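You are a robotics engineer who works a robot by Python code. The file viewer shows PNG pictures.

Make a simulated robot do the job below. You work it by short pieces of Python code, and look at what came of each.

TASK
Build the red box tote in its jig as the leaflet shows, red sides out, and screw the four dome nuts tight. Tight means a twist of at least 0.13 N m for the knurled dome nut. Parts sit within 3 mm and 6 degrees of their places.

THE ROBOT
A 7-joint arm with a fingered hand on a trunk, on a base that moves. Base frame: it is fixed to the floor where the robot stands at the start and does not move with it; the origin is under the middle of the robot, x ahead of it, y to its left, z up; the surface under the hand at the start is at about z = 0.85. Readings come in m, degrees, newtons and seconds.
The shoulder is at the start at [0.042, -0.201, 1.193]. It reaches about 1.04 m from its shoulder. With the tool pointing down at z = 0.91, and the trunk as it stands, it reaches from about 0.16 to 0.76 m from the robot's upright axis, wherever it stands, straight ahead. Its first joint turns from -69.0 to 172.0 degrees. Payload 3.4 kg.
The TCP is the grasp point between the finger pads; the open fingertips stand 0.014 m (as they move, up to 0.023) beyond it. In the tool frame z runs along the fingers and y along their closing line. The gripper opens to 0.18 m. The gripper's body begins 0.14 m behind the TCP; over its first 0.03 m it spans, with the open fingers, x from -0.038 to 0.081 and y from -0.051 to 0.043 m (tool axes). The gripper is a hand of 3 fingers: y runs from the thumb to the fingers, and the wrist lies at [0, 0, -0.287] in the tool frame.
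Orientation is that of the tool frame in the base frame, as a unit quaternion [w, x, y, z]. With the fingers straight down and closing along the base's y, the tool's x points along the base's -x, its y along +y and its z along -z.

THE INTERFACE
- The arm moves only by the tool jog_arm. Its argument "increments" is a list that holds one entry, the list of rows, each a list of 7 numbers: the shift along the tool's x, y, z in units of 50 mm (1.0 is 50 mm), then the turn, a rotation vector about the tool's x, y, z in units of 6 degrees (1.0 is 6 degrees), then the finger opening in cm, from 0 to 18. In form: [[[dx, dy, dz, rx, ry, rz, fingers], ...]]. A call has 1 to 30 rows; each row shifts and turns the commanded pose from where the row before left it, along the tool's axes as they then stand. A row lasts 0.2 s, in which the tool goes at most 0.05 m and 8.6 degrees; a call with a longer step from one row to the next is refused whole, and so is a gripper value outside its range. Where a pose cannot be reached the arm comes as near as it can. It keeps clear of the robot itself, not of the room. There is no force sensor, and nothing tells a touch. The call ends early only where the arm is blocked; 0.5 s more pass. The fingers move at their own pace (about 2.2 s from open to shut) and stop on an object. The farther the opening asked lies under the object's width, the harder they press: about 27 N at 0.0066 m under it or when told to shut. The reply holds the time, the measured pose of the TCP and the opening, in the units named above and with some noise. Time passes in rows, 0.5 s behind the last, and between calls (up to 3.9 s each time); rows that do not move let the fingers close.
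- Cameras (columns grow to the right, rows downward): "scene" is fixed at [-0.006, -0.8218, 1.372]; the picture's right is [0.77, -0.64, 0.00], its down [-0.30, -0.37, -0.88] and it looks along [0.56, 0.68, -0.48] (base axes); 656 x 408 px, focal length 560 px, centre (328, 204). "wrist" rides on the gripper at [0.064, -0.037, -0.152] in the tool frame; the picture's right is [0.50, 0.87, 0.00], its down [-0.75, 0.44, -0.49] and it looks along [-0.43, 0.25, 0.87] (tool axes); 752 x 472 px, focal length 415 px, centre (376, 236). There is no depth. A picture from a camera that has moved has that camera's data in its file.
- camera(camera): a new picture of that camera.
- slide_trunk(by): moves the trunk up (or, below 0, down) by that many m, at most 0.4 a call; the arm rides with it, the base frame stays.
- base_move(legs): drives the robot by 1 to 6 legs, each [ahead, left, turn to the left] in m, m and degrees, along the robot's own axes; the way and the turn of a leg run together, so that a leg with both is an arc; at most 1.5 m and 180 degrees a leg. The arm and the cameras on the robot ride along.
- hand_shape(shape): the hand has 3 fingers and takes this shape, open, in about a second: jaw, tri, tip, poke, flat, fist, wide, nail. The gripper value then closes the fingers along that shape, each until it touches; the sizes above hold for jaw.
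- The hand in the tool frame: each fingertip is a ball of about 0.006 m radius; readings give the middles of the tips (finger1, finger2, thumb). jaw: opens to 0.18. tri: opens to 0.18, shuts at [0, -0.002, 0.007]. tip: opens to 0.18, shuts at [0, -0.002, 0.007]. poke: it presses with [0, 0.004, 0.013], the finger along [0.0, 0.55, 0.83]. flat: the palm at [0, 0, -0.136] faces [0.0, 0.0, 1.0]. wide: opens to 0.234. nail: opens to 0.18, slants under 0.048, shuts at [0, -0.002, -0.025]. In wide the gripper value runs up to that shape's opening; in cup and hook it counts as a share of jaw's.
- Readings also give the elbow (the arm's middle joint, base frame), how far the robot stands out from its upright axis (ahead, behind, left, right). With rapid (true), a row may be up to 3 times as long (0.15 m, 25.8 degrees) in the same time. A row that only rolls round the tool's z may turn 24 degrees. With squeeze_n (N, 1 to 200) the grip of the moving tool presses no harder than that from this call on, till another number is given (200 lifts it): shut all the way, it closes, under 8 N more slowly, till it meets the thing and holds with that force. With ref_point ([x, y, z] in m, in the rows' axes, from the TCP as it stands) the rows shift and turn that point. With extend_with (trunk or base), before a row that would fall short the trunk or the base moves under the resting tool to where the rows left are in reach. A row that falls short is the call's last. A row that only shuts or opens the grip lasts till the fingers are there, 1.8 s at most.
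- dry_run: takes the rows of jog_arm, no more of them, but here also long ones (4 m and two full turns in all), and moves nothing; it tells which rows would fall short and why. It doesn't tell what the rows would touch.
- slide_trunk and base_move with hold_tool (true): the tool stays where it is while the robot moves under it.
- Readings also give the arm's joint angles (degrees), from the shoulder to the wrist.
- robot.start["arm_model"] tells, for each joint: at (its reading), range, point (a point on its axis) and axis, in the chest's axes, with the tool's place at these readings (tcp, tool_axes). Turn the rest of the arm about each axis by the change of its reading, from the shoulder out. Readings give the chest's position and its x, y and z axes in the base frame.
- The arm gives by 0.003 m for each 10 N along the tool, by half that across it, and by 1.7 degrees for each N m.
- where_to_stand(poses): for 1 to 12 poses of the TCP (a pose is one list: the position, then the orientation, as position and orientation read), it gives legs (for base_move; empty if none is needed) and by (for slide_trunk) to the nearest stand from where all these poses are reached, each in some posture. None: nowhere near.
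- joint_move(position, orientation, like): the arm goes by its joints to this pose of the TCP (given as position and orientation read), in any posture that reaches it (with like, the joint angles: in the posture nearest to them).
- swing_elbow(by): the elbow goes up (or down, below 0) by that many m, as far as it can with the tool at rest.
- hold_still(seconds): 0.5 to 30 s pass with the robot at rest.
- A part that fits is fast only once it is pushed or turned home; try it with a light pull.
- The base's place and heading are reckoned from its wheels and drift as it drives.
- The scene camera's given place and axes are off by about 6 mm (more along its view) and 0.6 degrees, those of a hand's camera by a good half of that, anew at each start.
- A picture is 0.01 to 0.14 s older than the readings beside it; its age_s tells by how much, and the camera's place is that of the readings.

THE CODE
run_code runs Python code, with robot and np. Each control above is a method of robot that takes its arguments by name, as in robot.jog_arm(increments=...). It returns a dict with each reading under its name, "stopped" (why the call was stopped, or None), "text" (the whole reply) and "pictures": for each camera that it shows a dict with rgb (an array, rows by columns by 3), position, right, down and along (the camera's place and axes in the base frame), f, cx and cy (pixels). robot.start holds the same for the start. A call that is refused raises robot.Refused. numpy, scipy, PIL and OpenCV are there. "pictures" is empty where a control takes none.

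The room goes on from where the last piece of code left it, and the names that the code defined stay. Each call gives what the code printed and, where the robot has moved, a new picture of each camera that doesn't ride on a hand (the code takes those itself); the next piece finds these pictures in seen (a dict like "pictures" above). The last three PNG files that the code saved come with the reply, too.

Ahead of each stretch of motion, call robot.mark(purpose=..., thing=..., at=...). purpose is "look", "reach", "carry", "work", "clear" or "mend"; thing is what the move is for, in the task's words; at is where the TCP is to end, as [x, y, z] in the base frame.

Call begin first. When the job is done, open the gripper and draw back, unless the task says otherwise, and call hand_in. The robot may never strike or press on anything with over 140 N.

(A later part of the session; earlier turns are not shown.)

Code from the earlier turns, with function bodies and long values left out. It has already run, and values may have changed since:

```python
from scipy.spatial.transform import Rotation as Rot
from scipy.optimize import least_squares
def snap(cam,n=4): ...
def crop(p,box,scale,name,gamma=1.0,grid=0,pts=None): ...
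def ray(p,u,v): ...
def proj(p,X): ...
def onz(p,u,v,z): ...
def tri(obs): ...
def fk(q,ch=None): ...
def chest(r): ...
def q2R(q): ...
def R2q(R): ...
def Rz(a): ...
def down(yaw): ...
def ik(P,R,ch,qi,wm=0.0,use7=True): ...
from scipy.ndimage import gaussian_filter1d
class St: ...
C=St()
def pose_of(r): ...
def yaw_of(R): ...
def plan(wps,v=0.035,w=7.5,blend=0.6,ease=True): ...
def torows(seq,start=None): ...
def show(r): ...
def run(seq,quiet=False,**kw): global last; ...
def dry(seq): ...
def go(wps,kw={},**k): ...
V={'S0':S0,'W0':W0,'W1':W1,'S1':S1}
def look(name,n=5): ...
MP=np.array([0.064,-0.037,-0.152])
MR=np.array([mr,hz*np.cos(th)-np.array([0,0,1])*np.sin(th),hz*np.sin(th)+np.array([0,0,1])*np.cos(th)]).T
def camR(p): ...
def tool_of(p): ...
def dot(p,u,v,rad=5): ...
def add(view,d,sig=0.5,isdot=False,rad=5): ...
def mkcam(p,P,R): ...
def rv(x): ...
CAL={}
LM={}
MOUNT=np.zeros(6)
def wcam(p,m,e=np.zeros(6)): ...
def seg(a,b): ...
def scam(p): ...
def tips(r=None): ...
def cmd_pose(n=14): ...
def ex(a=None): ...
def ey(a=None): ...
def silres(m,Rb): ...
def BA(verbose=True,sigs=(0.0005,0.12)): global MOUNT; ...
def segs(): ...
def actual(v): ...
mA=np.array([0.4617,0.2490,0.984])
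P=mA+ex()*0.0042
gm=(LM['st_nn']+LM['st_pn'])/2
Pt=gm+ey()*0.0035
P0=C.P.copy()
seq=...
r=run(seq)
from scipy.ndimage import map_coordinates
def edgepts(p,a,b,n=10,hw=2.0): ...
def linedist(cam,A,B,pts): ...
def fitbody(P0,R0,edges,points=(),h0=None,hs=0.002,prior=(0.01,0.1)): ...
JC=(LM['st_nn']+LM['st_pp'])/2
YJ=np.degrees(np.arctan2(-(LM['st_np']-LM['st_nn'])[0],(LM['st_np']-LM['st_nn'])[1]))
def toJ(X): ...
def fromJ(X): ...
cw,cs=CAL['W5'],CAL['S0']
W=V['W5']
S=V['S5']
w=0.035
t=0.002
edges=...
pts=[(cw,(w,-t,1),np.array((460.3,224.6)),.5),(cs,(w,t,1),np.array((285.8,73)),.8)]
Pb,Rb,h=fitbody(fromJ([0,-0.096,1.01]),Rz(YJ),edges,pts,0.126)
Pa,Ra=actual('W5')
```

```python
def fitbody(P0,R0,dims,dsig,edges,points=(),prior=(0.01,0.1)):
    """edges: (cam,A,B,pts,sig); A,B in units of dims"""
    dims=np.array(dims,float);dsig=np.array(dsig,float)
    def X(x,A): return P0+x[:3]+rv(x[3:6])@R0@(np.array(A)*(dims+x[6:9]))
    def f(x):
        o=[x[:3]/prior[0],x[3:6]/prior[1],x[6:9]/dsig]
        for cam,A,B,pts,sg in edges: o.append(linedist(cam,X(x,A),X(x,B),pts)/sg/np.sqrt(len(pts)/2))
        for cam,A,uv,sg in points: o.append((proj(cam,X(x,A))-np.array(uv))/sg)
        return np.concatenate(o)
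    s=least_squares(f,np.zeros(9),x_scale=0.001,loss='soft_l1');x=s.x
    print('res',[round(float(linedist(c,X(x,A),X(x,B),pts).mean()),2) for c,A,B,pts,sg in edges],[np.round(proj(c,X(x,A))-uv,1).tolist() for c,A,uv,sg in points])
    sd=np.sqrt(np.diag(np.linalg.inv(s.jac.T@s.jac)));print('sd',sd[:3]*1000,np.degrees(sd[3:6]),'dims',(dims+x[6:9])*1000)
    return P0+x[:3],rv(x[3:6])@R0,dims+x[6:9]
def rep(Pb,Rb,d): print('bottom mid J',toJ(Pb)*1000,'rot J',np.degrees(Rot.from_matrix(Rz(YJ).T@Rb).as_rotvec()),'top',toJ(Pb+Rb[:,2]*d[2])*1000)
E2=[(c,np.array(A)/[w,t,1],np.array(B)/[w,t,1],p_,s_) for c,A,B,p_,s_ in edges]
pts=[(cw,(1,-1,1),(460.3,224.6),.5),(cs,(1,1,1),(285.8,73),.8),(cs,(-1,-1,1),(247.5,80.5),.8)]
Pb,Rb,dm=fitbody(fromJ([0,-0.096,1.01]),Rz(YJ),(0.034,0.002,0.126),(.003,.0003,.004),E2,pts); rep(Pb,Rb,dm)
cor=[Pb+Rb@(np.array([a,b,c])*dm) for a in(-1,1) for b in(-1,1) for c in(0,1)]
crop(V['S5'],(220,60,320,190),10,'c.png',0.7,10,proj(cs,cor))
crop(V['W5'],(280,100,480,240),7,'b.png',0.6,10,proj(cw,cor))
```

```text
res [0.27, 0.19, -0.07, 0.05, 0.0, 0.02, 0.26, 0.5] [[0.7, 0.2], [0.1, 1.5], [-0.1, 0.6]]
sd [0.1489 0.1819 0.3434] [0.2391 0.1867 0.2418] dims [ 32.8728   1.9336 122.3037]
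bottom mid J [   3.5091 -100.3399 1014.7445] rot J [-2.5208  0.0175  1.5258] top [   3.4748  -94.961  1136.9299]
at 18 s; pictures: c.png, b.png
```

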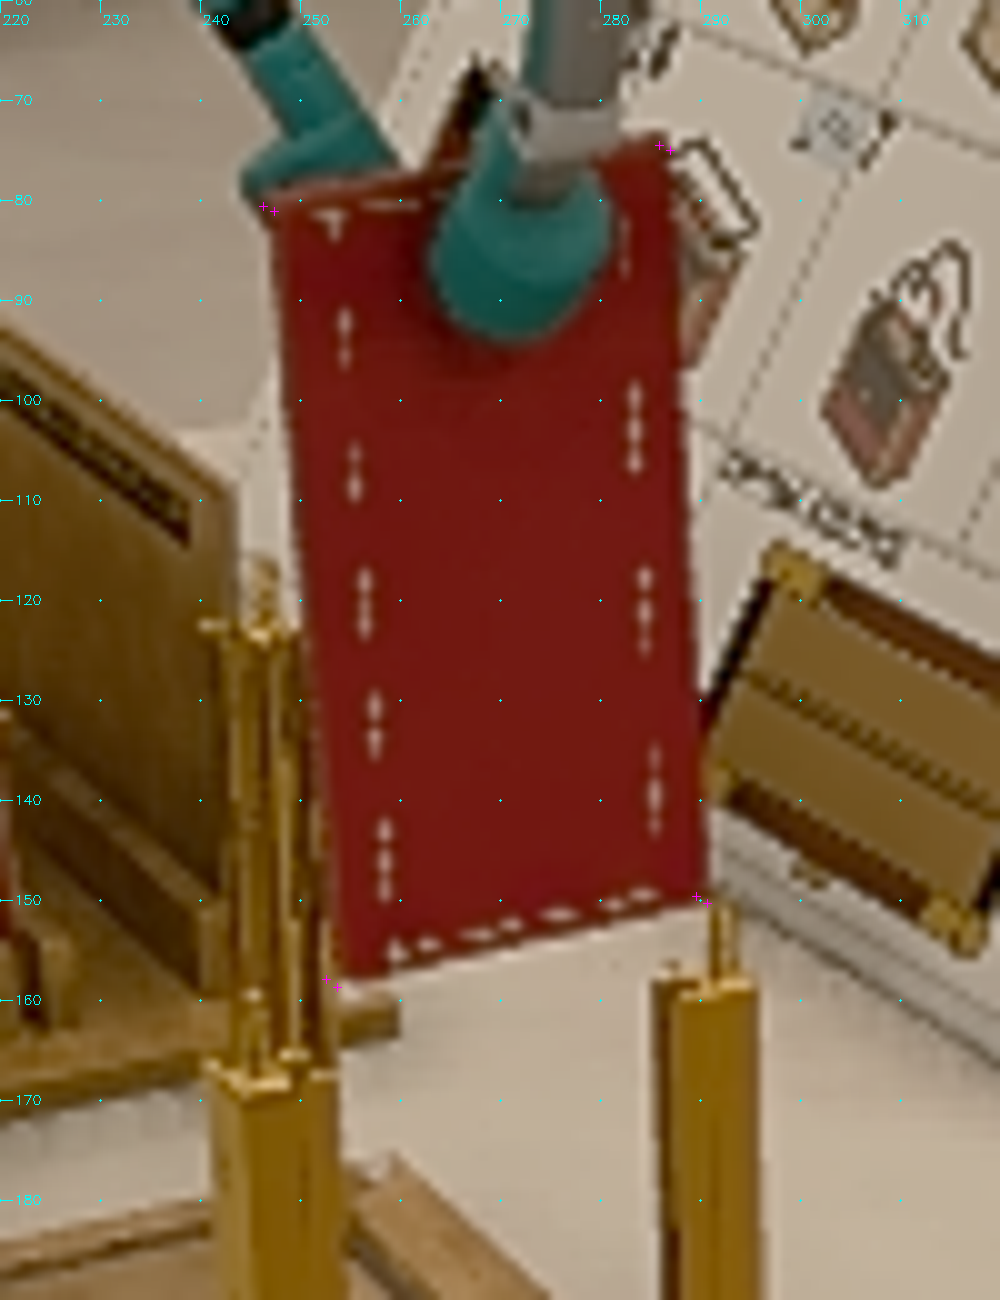

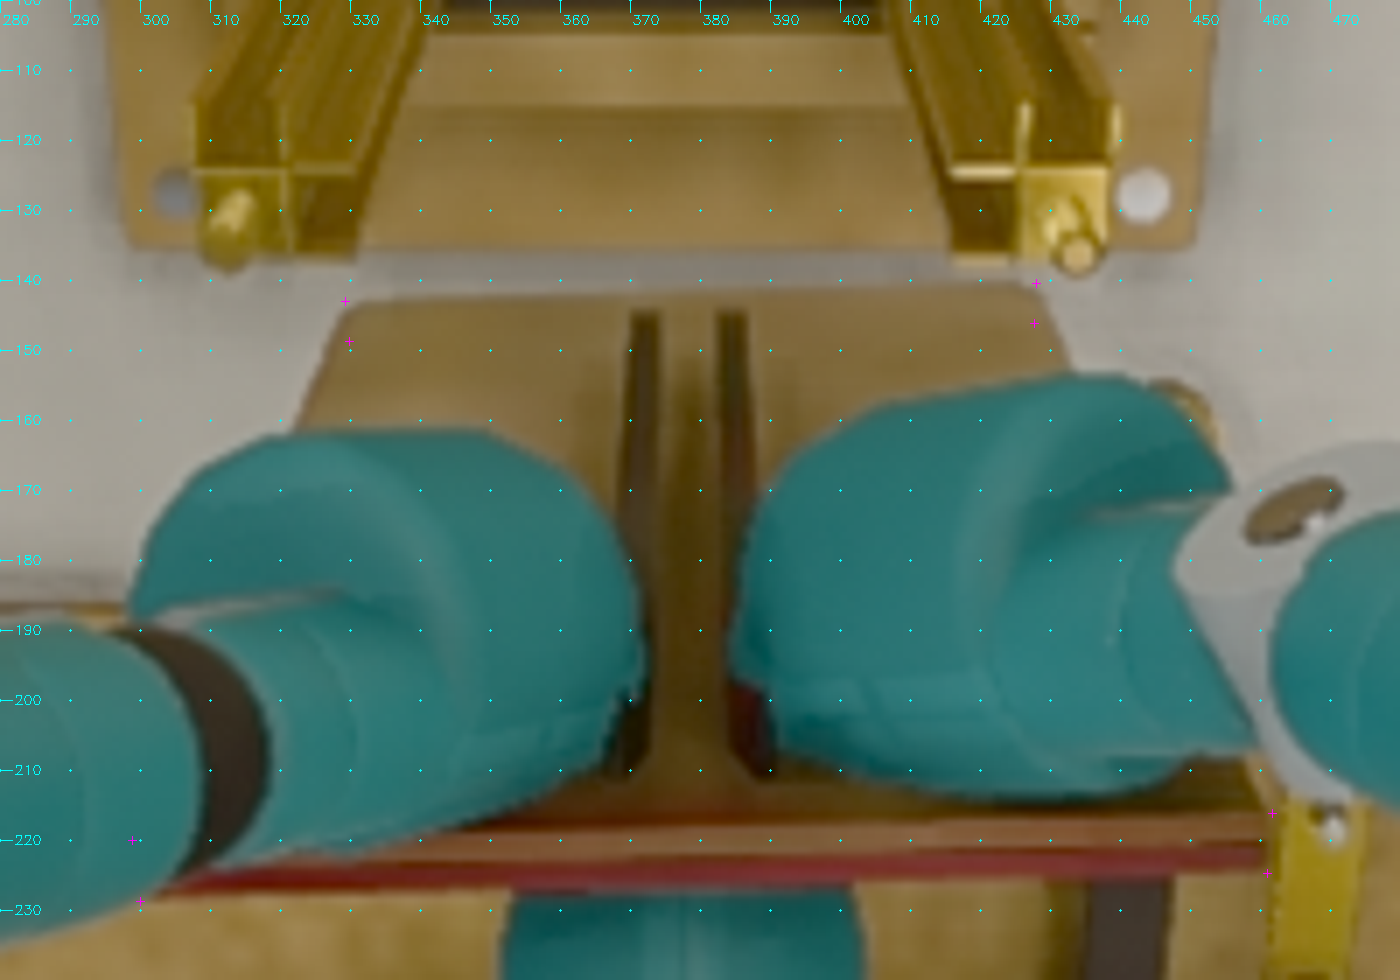

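```python
def moveobj(Pb,Rb,Pt,Rt,v=None):
    """commanded tool pose that takes the held body from (Pb,Rb) to (Pt,Rt)"""
    D=Rt@Rb.T; Pa=actual(v)[0] if v else C.P
    return C.P+(Pt+D@(Pa-Pb))-Pa, D@C.R
P1,R1=moveobj(Pb,Rb,fromJ([0,-0.0957,1.001]),Rz(YJ),'W5')
r=go([(P1+[0,0,0.005],R1,0,0.008),(P1,R1,0,0.006)],blend=0.5)
look('W6',6); V['S6']=snap('scene',8)
crop(V['W6'],(280,80,480,240),7,'b.png',0.6,10)
crop(V['S6'],(220,70,320,190),10,'c.png',0.7,10)
```

```text
t 19.2 P [ 0.4559 -0.1272  1.1215] err mm [ 1.4 -0.8  1. ] rot err [ 0.11 -0.24  0.25] yaw -131.0 gap 0.0104 q [92.4, 69.9, -78.0, 108.2, -83.7, 100.8, -99.8] stopped None
at 19 s; pictures: scene, b.png, c.png
```

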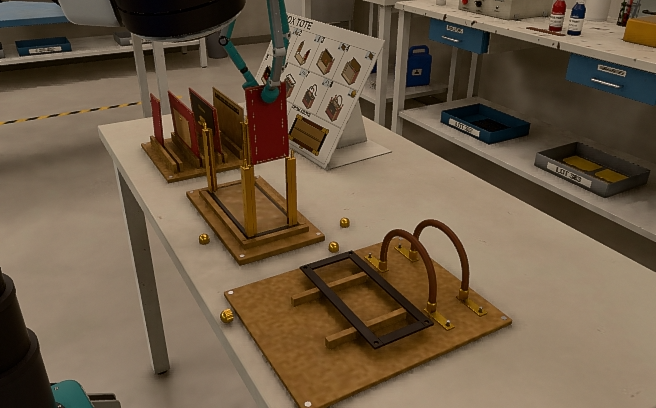

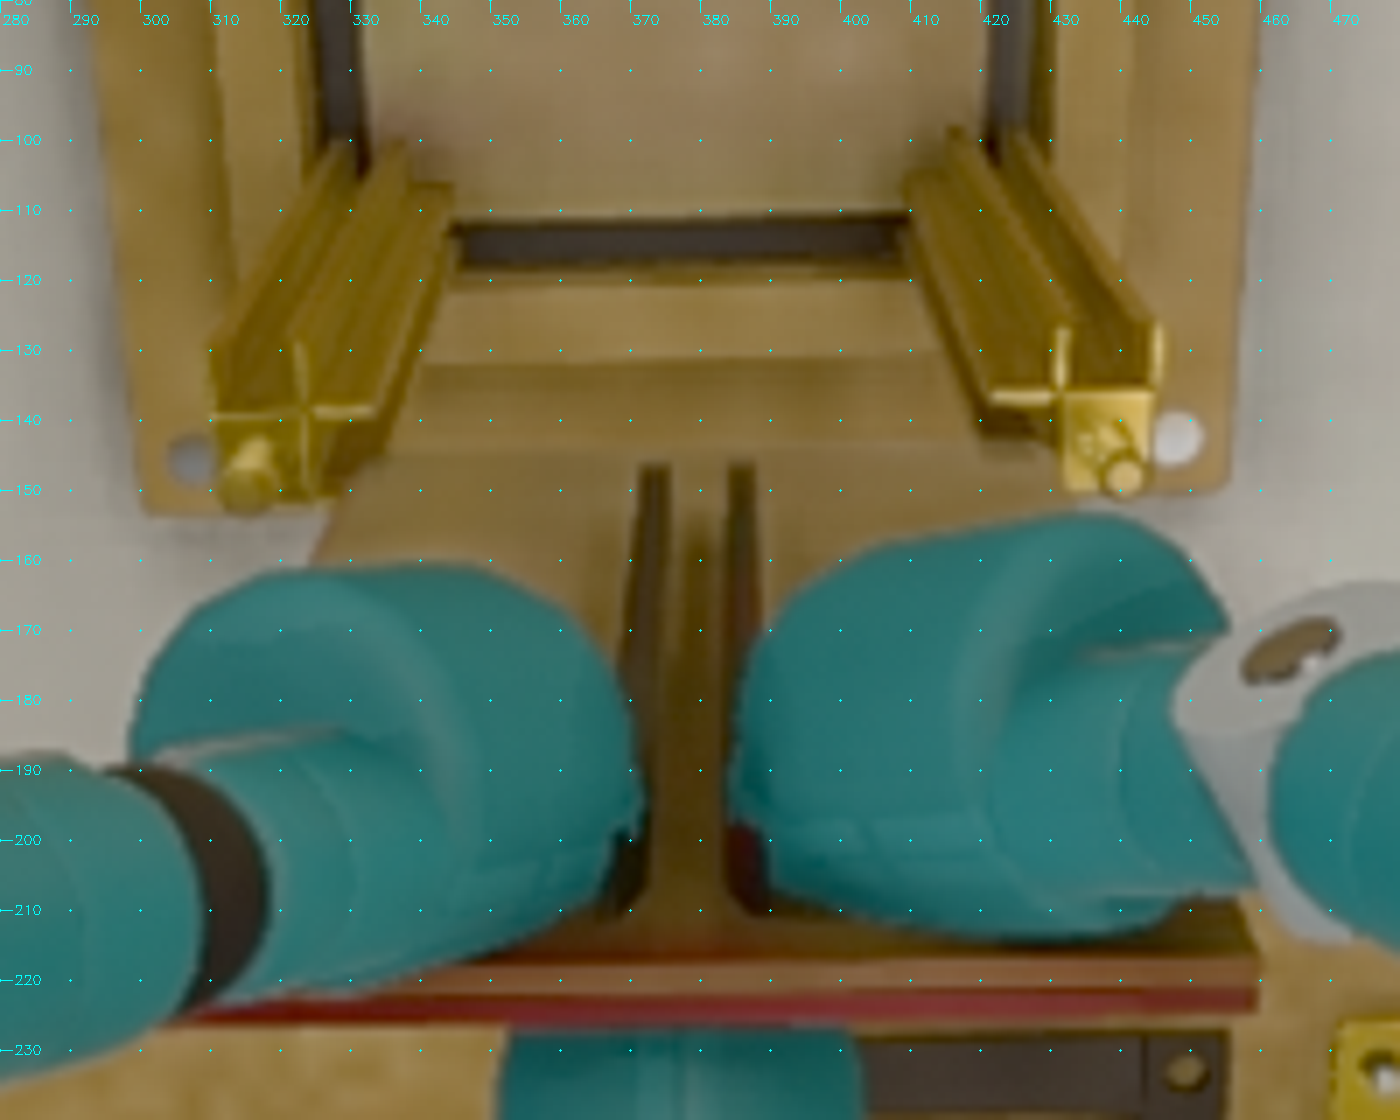

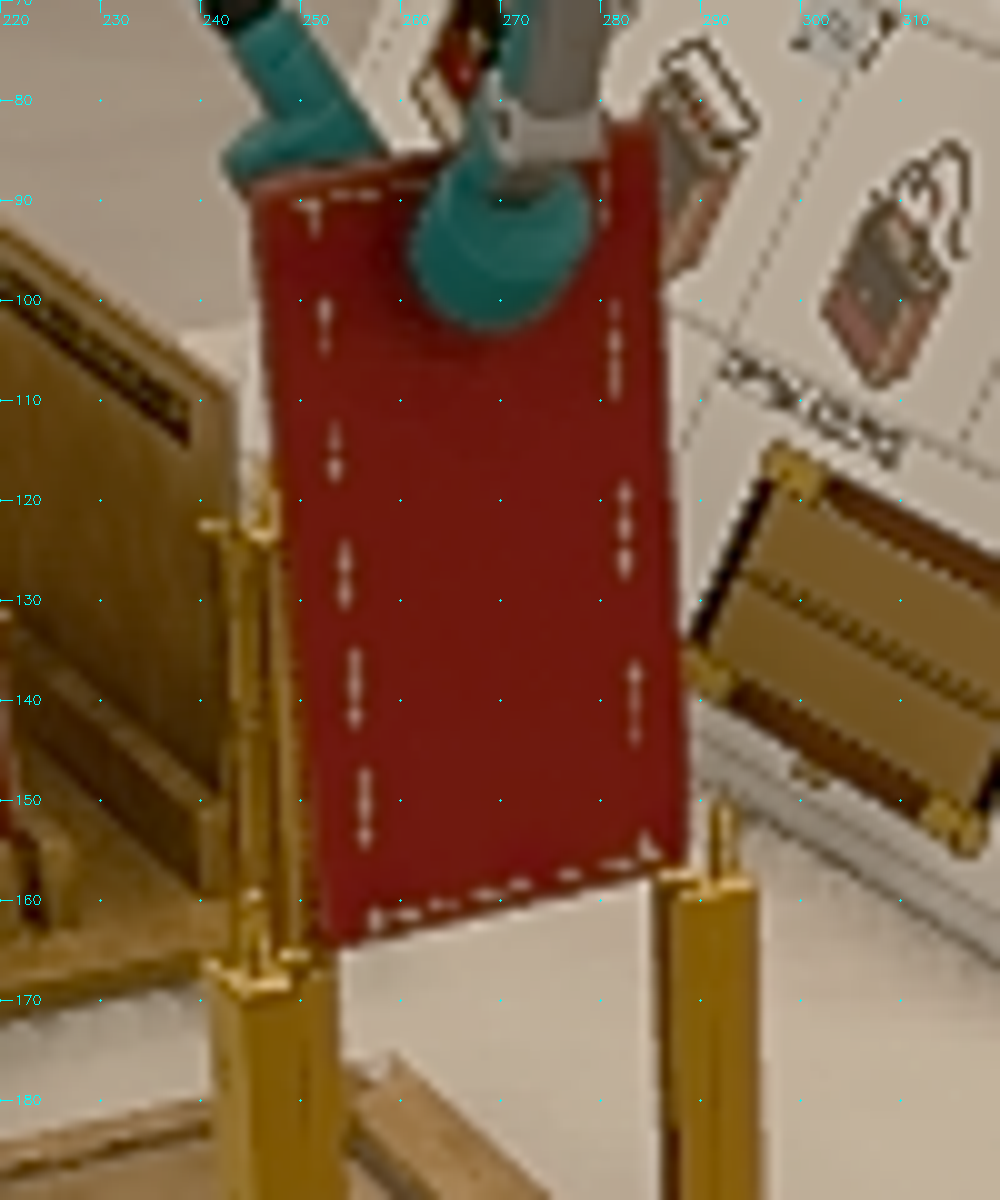

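```python
def pnp(view,obs,sigs=(0.0007,0.2)):
    p=V[view]
    def f(e):
        c=wcam(p,MOUNT,e)
        return np.concatenate([e[:3]/sigs[0],e[3:]/np.radians(sigs[1])]+[(proj(c,LM[k] if isinstance(k,str) else k)-np.array(uv))/sg for k,uv,sg in obs])
    s=least_squares(f,np.zeros(6),x_scale=0.001);CAL[view]=wcam(p,MOUNT,s.x)
    print(view,'e',s.x[:3]*1000,np.degrees(s.x[3:]),'res',np.round(s.fun[6:],1));return CAL[view]
cw=pnp('W6',[('st_nn',(315,150),.4),('st_pn',(440.6,148),.3),('jig_pn',(448.2,142.6),.3),('jig_nn',(307.7,145.6),.4)])
print('base plate z',[tri([(cw,a),(cs,b)]) for a,b in[((345,112.5),(256.5,233.0))]], 'floor',[toJ(onz(cw,345,112.3,z))*1000 for z in(0.868,0.872)])
robot.mark(purpose='carry',thing='side panel',at=[0.455,-0.127,0.992])
P0=C.P+ex()*-0.001+ey()*0.0004
r=go([(P0+[0,0,-0.002],None,0,0.004),(P0+[0,0,-0.02],None,0,0.008),(P0+[0,0,-0.06],None,0,0.018)],blend=0.4)
look('W7',3); crop(V['W7'],(280,80,480,240),7,'b.png',0.6,10)
```

```text
W6 e [ 0.8666 -0.1112  0.807 ] [-0.0393  0.1615  0.1363] res [-0.5  1.   1.2 -0.8  0.   0.2 -1.   0.1]
base plate z [(array([ 0.4274, -0.1245,  0.8752]), [array([0.2, 0.1]), array([-0.1,  0. ])])] floor [array([-30.7811, -97.4601, 868.    ]), array([-30.4796, -96.7528, 872.    ])]
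t 21.0 P [ 0.4545 -0.1259  1.0602] err mm [ 1.  -0.1 -0.3] rot err [ 0.11 -0.24  0.25] yaw -131.0 gap 0.0105 q [86.3, 71.3, -80.1, 110.1, -87.9, 94.0, -100.2] stopped None
at 21 s; pictures: scene, b.png
```

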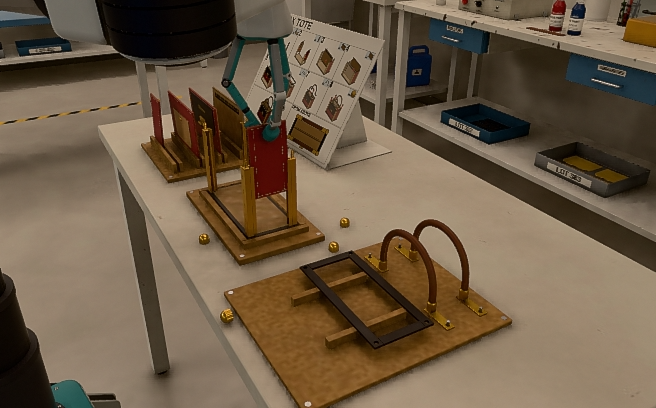

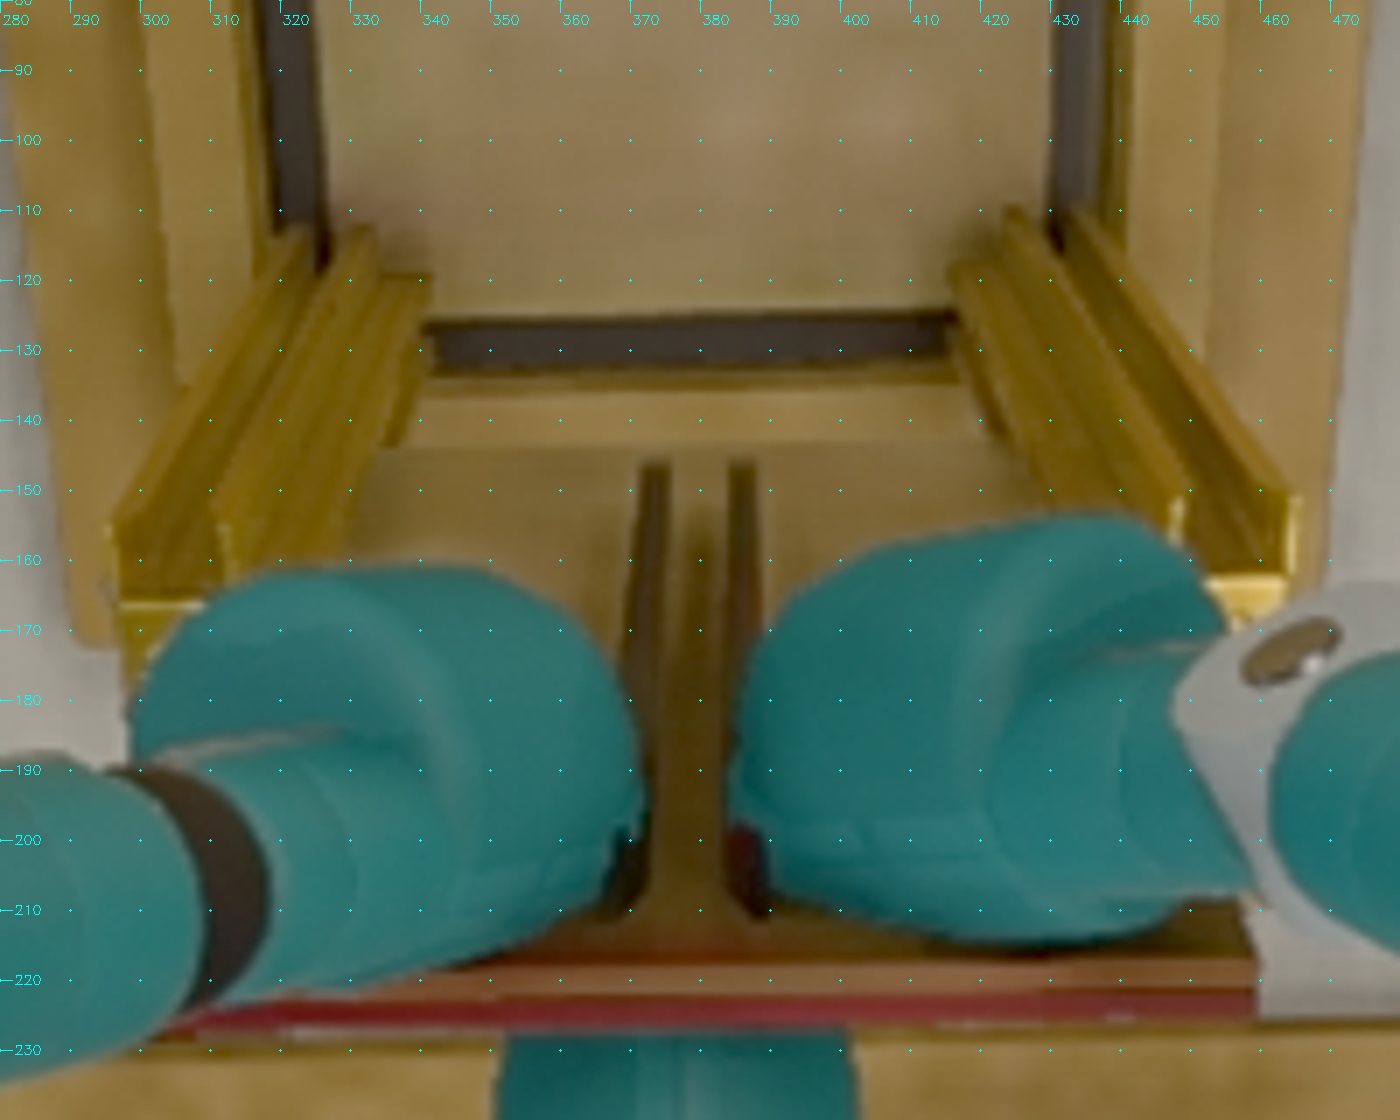

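```python
P0=C.P.copy()
r=go([(P0+[0,0,-0.055],None,0,0.02),(P0+[0,0,-0.0695],None,0,0.006)],blend=0.4); print(r['fingertips'])
look('W8',3); crop(V['W8'],(260,100,500,260),6,'b.png',0.6,10); V['S8']=snap('scene',6); crop(V['S8'],(220,130,320,250),10,'c.png',0.7,10)
```

```text
t 22.8 P [ 0.4545 -0.1259  0.9929] err mm [ 1.  -0.1  1.9] rot err [ 0.16 -0.35  0.25] yaw -131.0 gap 0.0112 q [79.8, 71.4, -82.5, 110.0, -92.8, 86.6, -100.7] stopped None
[[0.0079, 0.0053, 0.0063], [-0.0073, 0.0041, 0.0058], [0.0, -0.0084, 0.0054]]
at 23 s; pictures: scene, b.png, c.png
```

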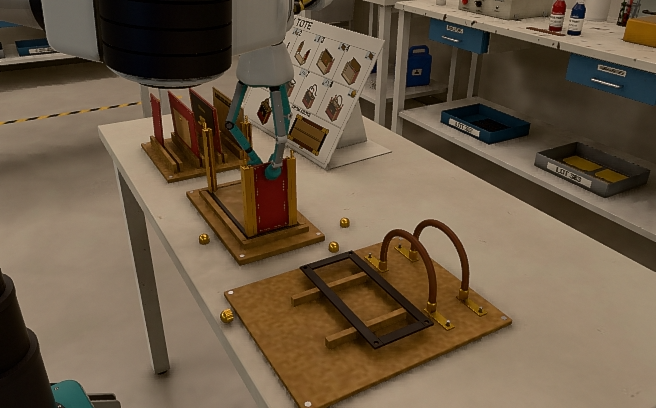

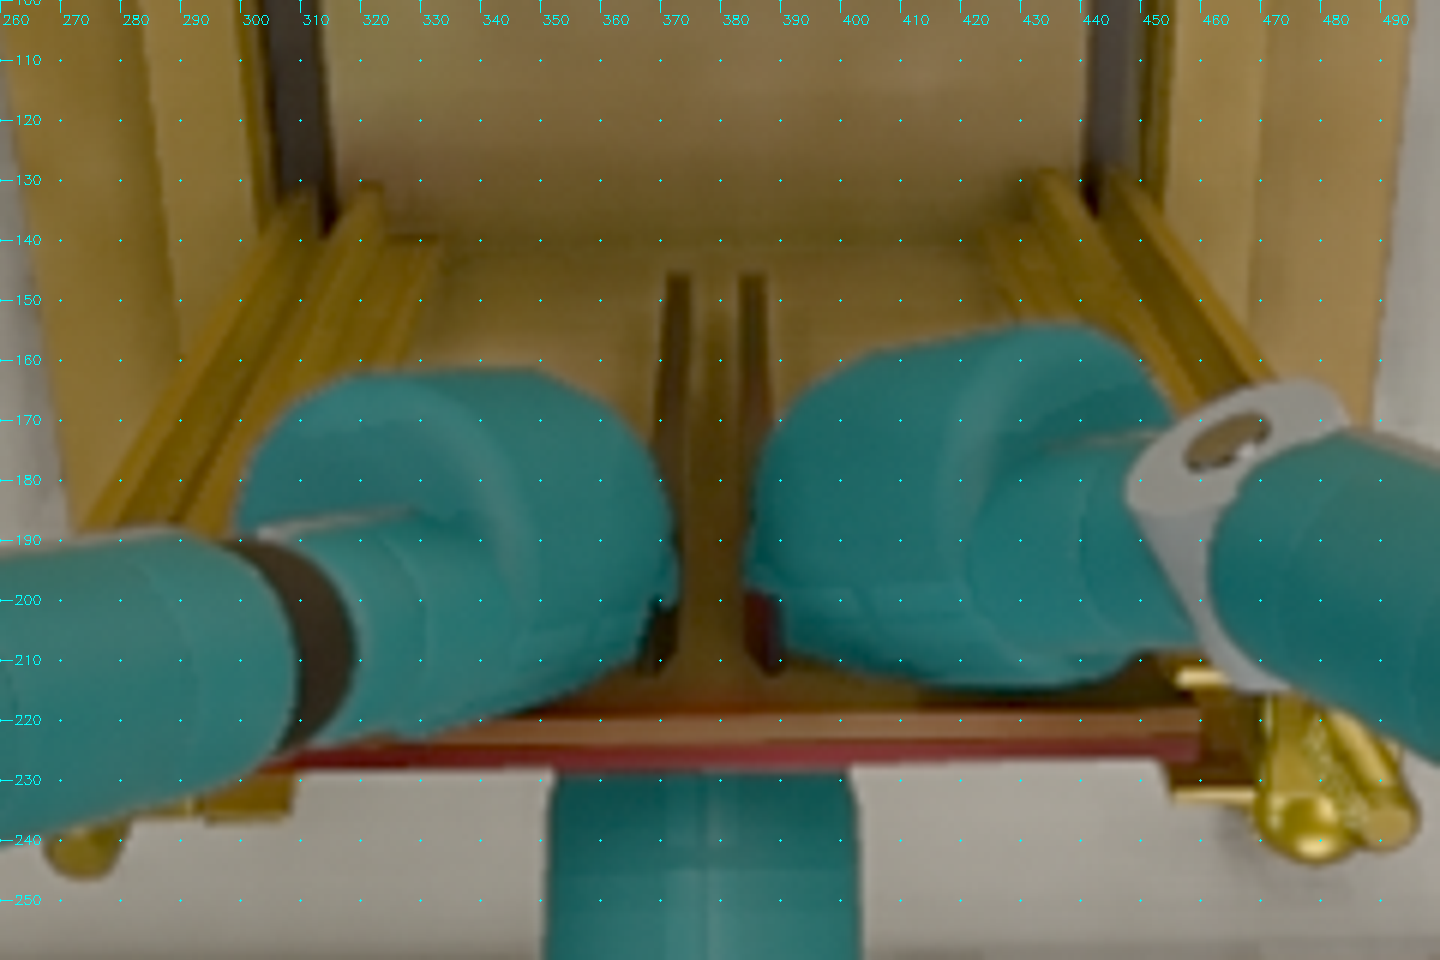

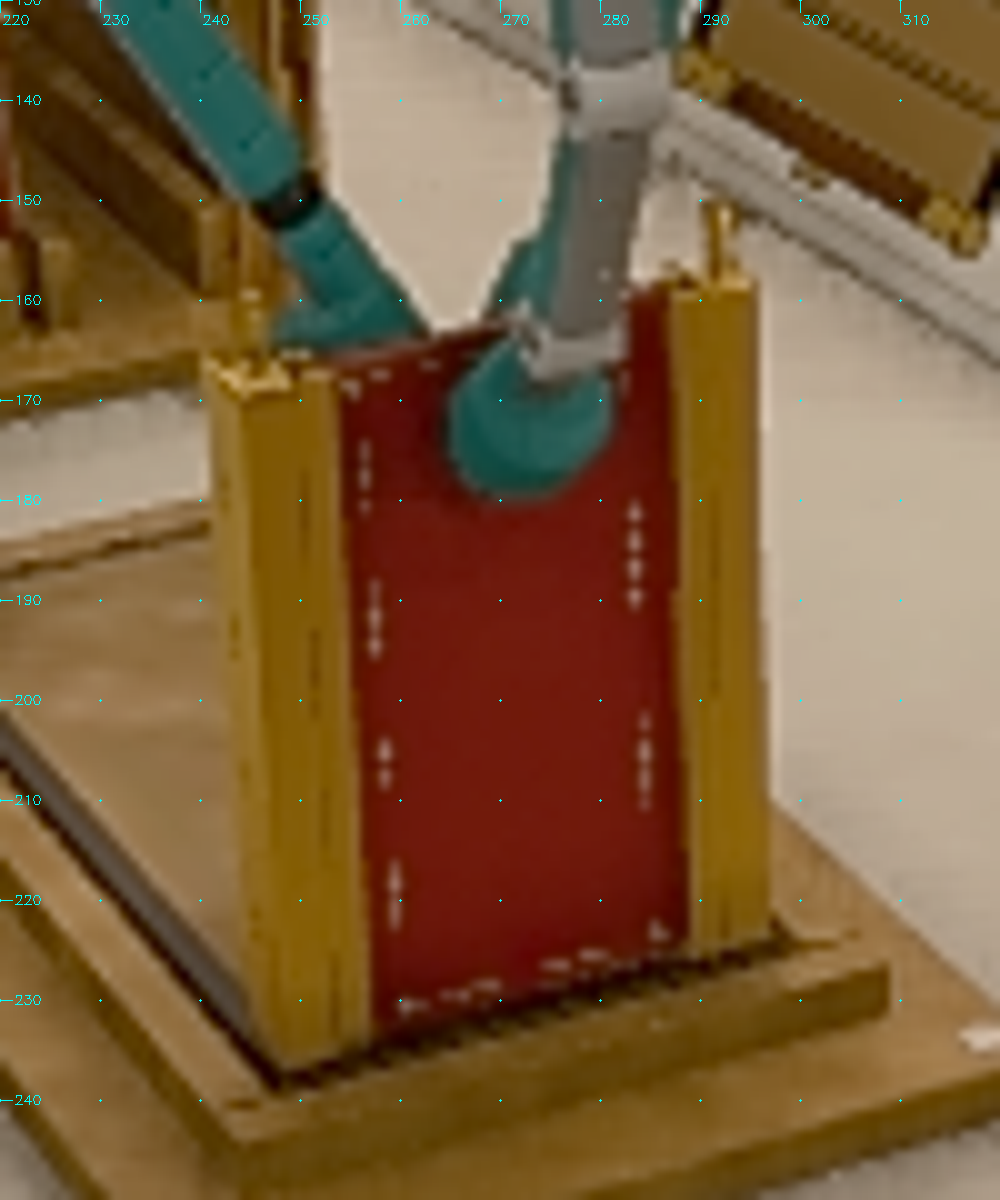

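```python
P0=C.P.copy()
robot.mark(purpose='clear',thing='side panel',at=[float(P0[0]),float(P0[1]),1.04])
r=run([(P0+[0,0,0.0015],C.R,0.0),(P0+[0,0,0.0015],C.R,1.9)]); print(r['fingertips'])
mB=(LM['B0']+LM['B1'])/2
Pg=mB+ex()*0.003; Pg[2]=1.02
robot.mark(purpose='reach',thing='second side panel',at=[float(Pg[0]),float(Pg[1]),0.979])
seq=plan([(P0+[0,0,0.03],None,1.9,0.014),(P0+[0,0.02,0.065],down(226),2.4,0.03),(Pg+[0,-0.03,0.035],down(145),2.4,0.04),(Pg,down(140.4),2.4,0.02)],blend=0.6); dry(seq)
r=run(seq)
look('W9',5); crop(V['W9'],(0,0,752,472),2,'a.png',0.7,50); crop(V['W9'],(280,80,480,260),7,'b.png',0.6,10)
```

```text
t 24.0 P [ 0.4549 -0.1265  0.993 ] err mm [ 1.4 -0.7  0.5] rot err [ 0.16 -0.35  0.25] yaw -131.0 gap 0.019 q [79.7, 71.4, -82.5, 110.1, -92.9, 86.5, -100.6] stopped None
[[0.0121, 0.007, 0.0069], [-0.0106, 0.0061, 0.0053], [0.0007, -0.0132, 0.0058]]
18 rows: every row is in reach
fingertips at the last pose, as now bent (base frame): [[0.487, 0.338, 1.014], [0.471, 0.352, 1.015], [0.491, 0.361, 1.015]]
t 28.1 P [0.4826 0.3497 1.0198] err mm [ 0.4 -0.5 -0.2] rot err [-0.25 -0.03  0.23] yaw 140.6 gap 0.0251 q [86.6, 1.1, -86.3, 77.6, -94.9, 92.7, 25.3] stopped None
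at 28 s; pictures: scene, a.png, b.png
```

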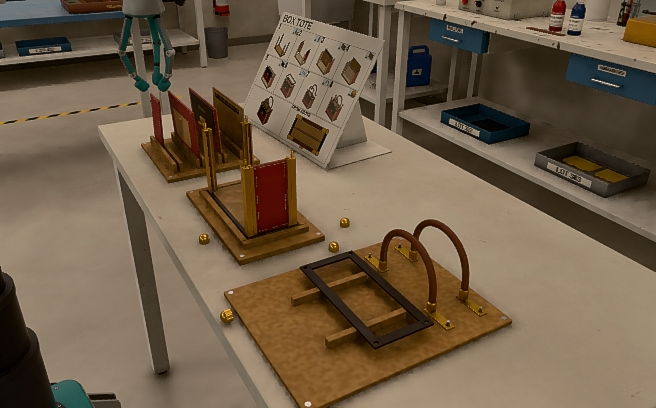

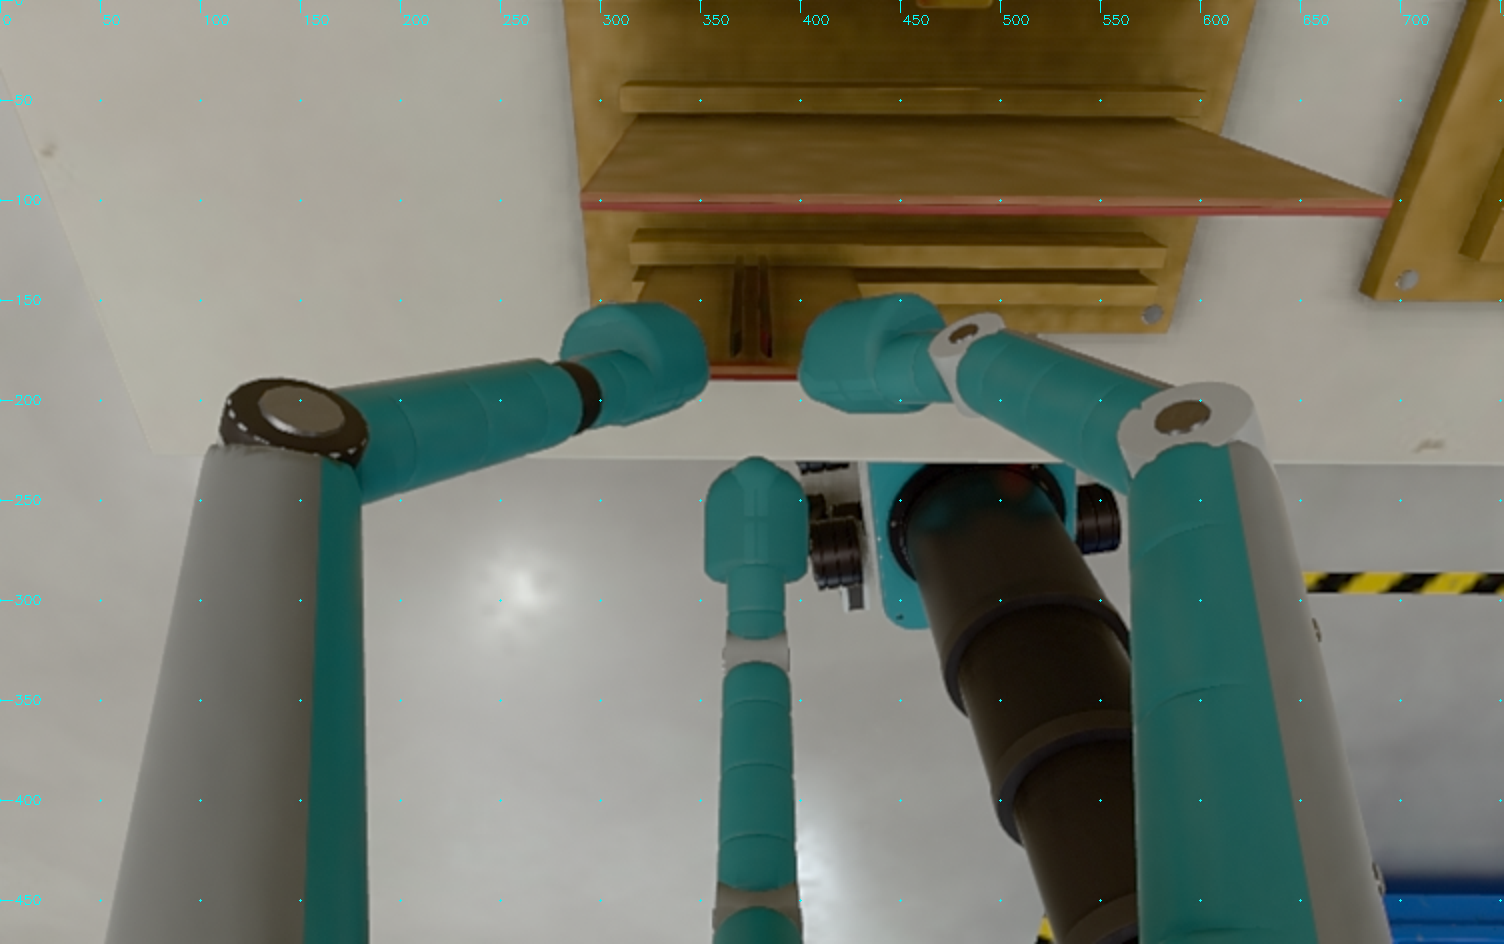

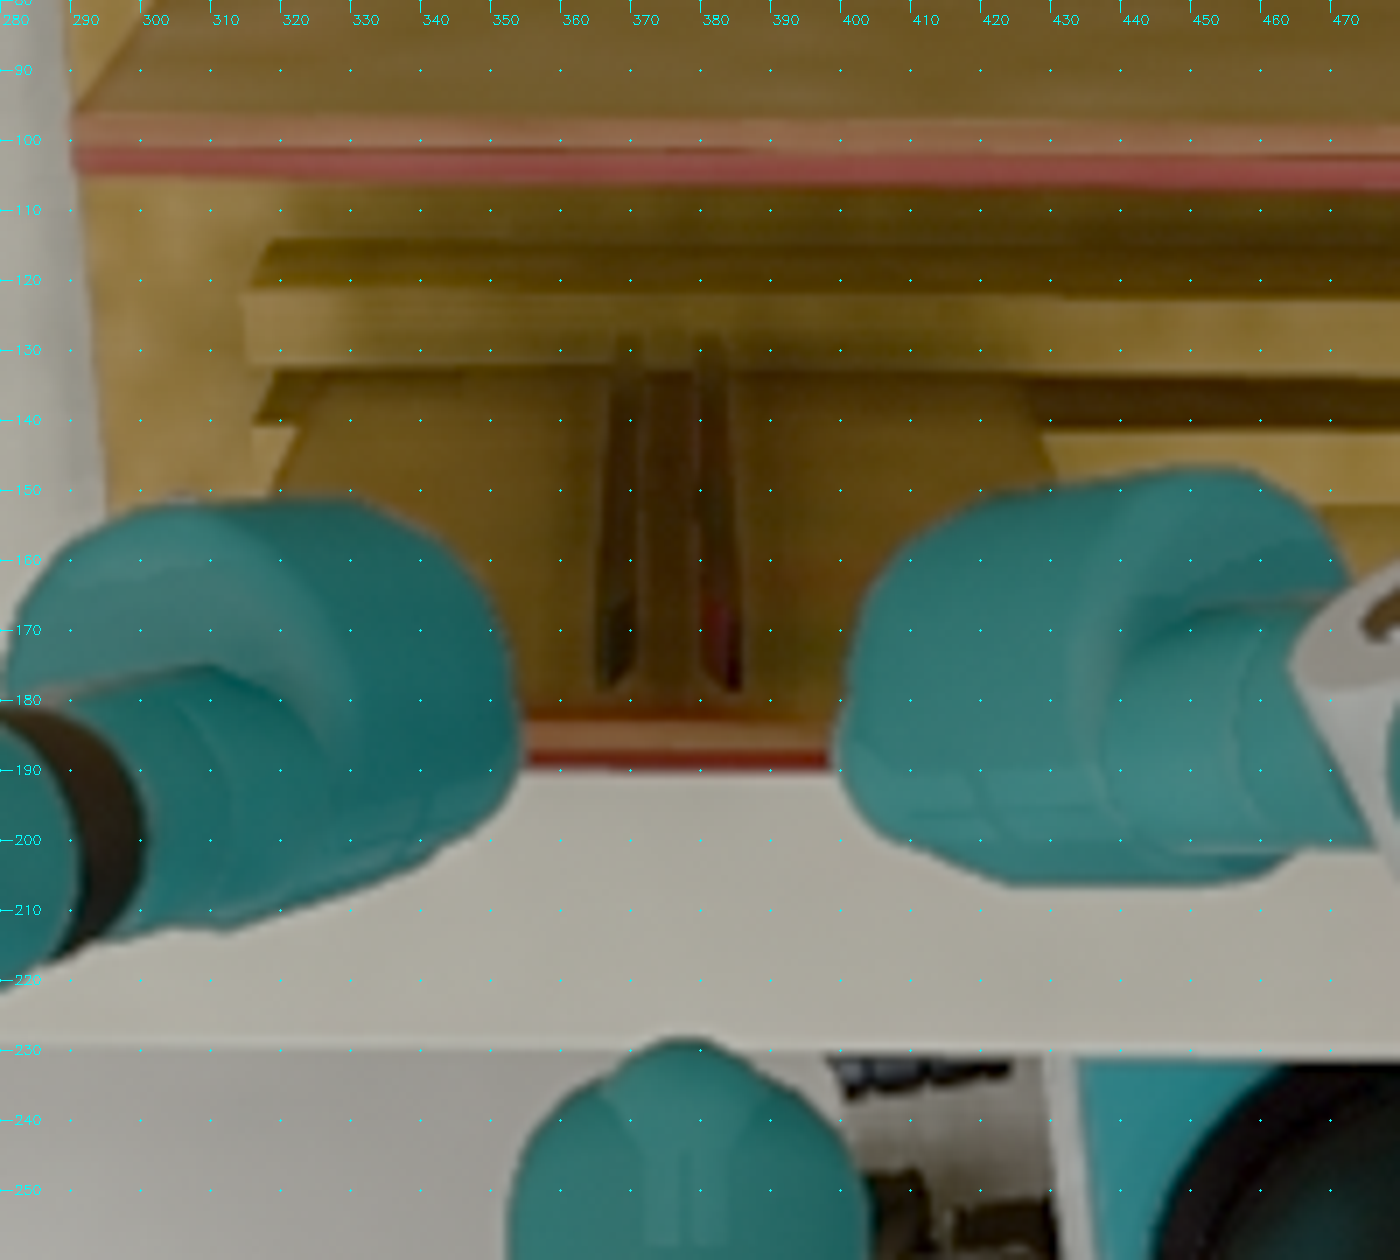

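```python
P=C.P+ey()*0.0007+ex()*0.0003; P[2]=0.9792
r=go([(P+[0,0,0.02],None,2.4,0.015),(P,None,2.4,0.012)])
r=run([(C.P,C.R,0.0)],squeeze_n=14); print(r['fingertips'])
look('W10',3); crop(V['W10'],(280,100,480,260),7,'c.png',0.6,10)
assert 0.006<r['finger_gap']<0.016
Pt=fromJ([0,0.0957-0.003,1.130])
robot.mark(purpose='carry',thing='second side panel',at=[float(Pt[0]),float(Pt[1]),0.993])
P0=C.P.copy()
seq=plan([(P0+[0,0,0.035],None,0,0.014),(P0+[0,0,0.14],None,0,0.035),(np.array([0.484,0.28,1.15]),down(118),0,0.035),(np.array([Pt[0],Pt[1]+0.015,1.148]),down(53),0,0.035),(Pt,down(50.2),0,0.015)],blend=0.7); dry(seq)
r=run(seq); print(r['fingertips'])
look('W11',6); V['S11']=snap('scene',8)
crop(V['W11'],(280,80,480,260),7,'b.png',0.6,10,proj(wcam(V['W11'],MOUNT),[LM[k] for k in('st_np','st_pp','jig_np','jig_pp')]))
crop(V['S11'],(180,30,280,150),10,'a.png',0.7,10)
```

```text
t 29.5 P [0.4827 0.3498 0.9815] err mm [ 0.1 -1.1  2.3] rot err [-0.15 -0.07  0.23] yaw 140.6 gap 0.0251 q [83.7, 1.1, -88.5, 77.0, -97.2, 89.7, 25.0] stopped None
t 31.4 P [0.4825 0.3498 0.9813] err mm [-0.1 -1.1  2.1] rot err [-0.15 -0.07  0.23] yaw 140.6 gap 0.0116 q [83.7, 1.1, -88.5, 77.1, -97.2, 89.7, 25.1] stopped None
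[[0.0088, 0.0063, 0.006], [-0.0083, 0.0047, 0.0054], [0.0005, -0.0091, 0.0055]]
20 rows: every row is in reach
fingertips at the last pose, as now bent (base frame): [[0.48, 0.054, 1.125], [0.492, 0.066, 1.125], [0.497, 0.051, 1.125]]
t 36.0 P [0.4887 0.057  1.1298] err mm [-0.7  0.3 -0.2] rot err [-0.26 -0.25  0.11] yaw 50.3 gap 0.0117 q [97.8, 42.1, -84.1, 102.4, -82.9, 99.5, 100.5] stopped None
[[0.0103, 0.0051, 0.0054], [-0.0069, 0.0041, 0.0062], [0.0014, -0.0098, 0.0056]]
at 36 s; pictures: scene, c.png, b.png, a.png
```

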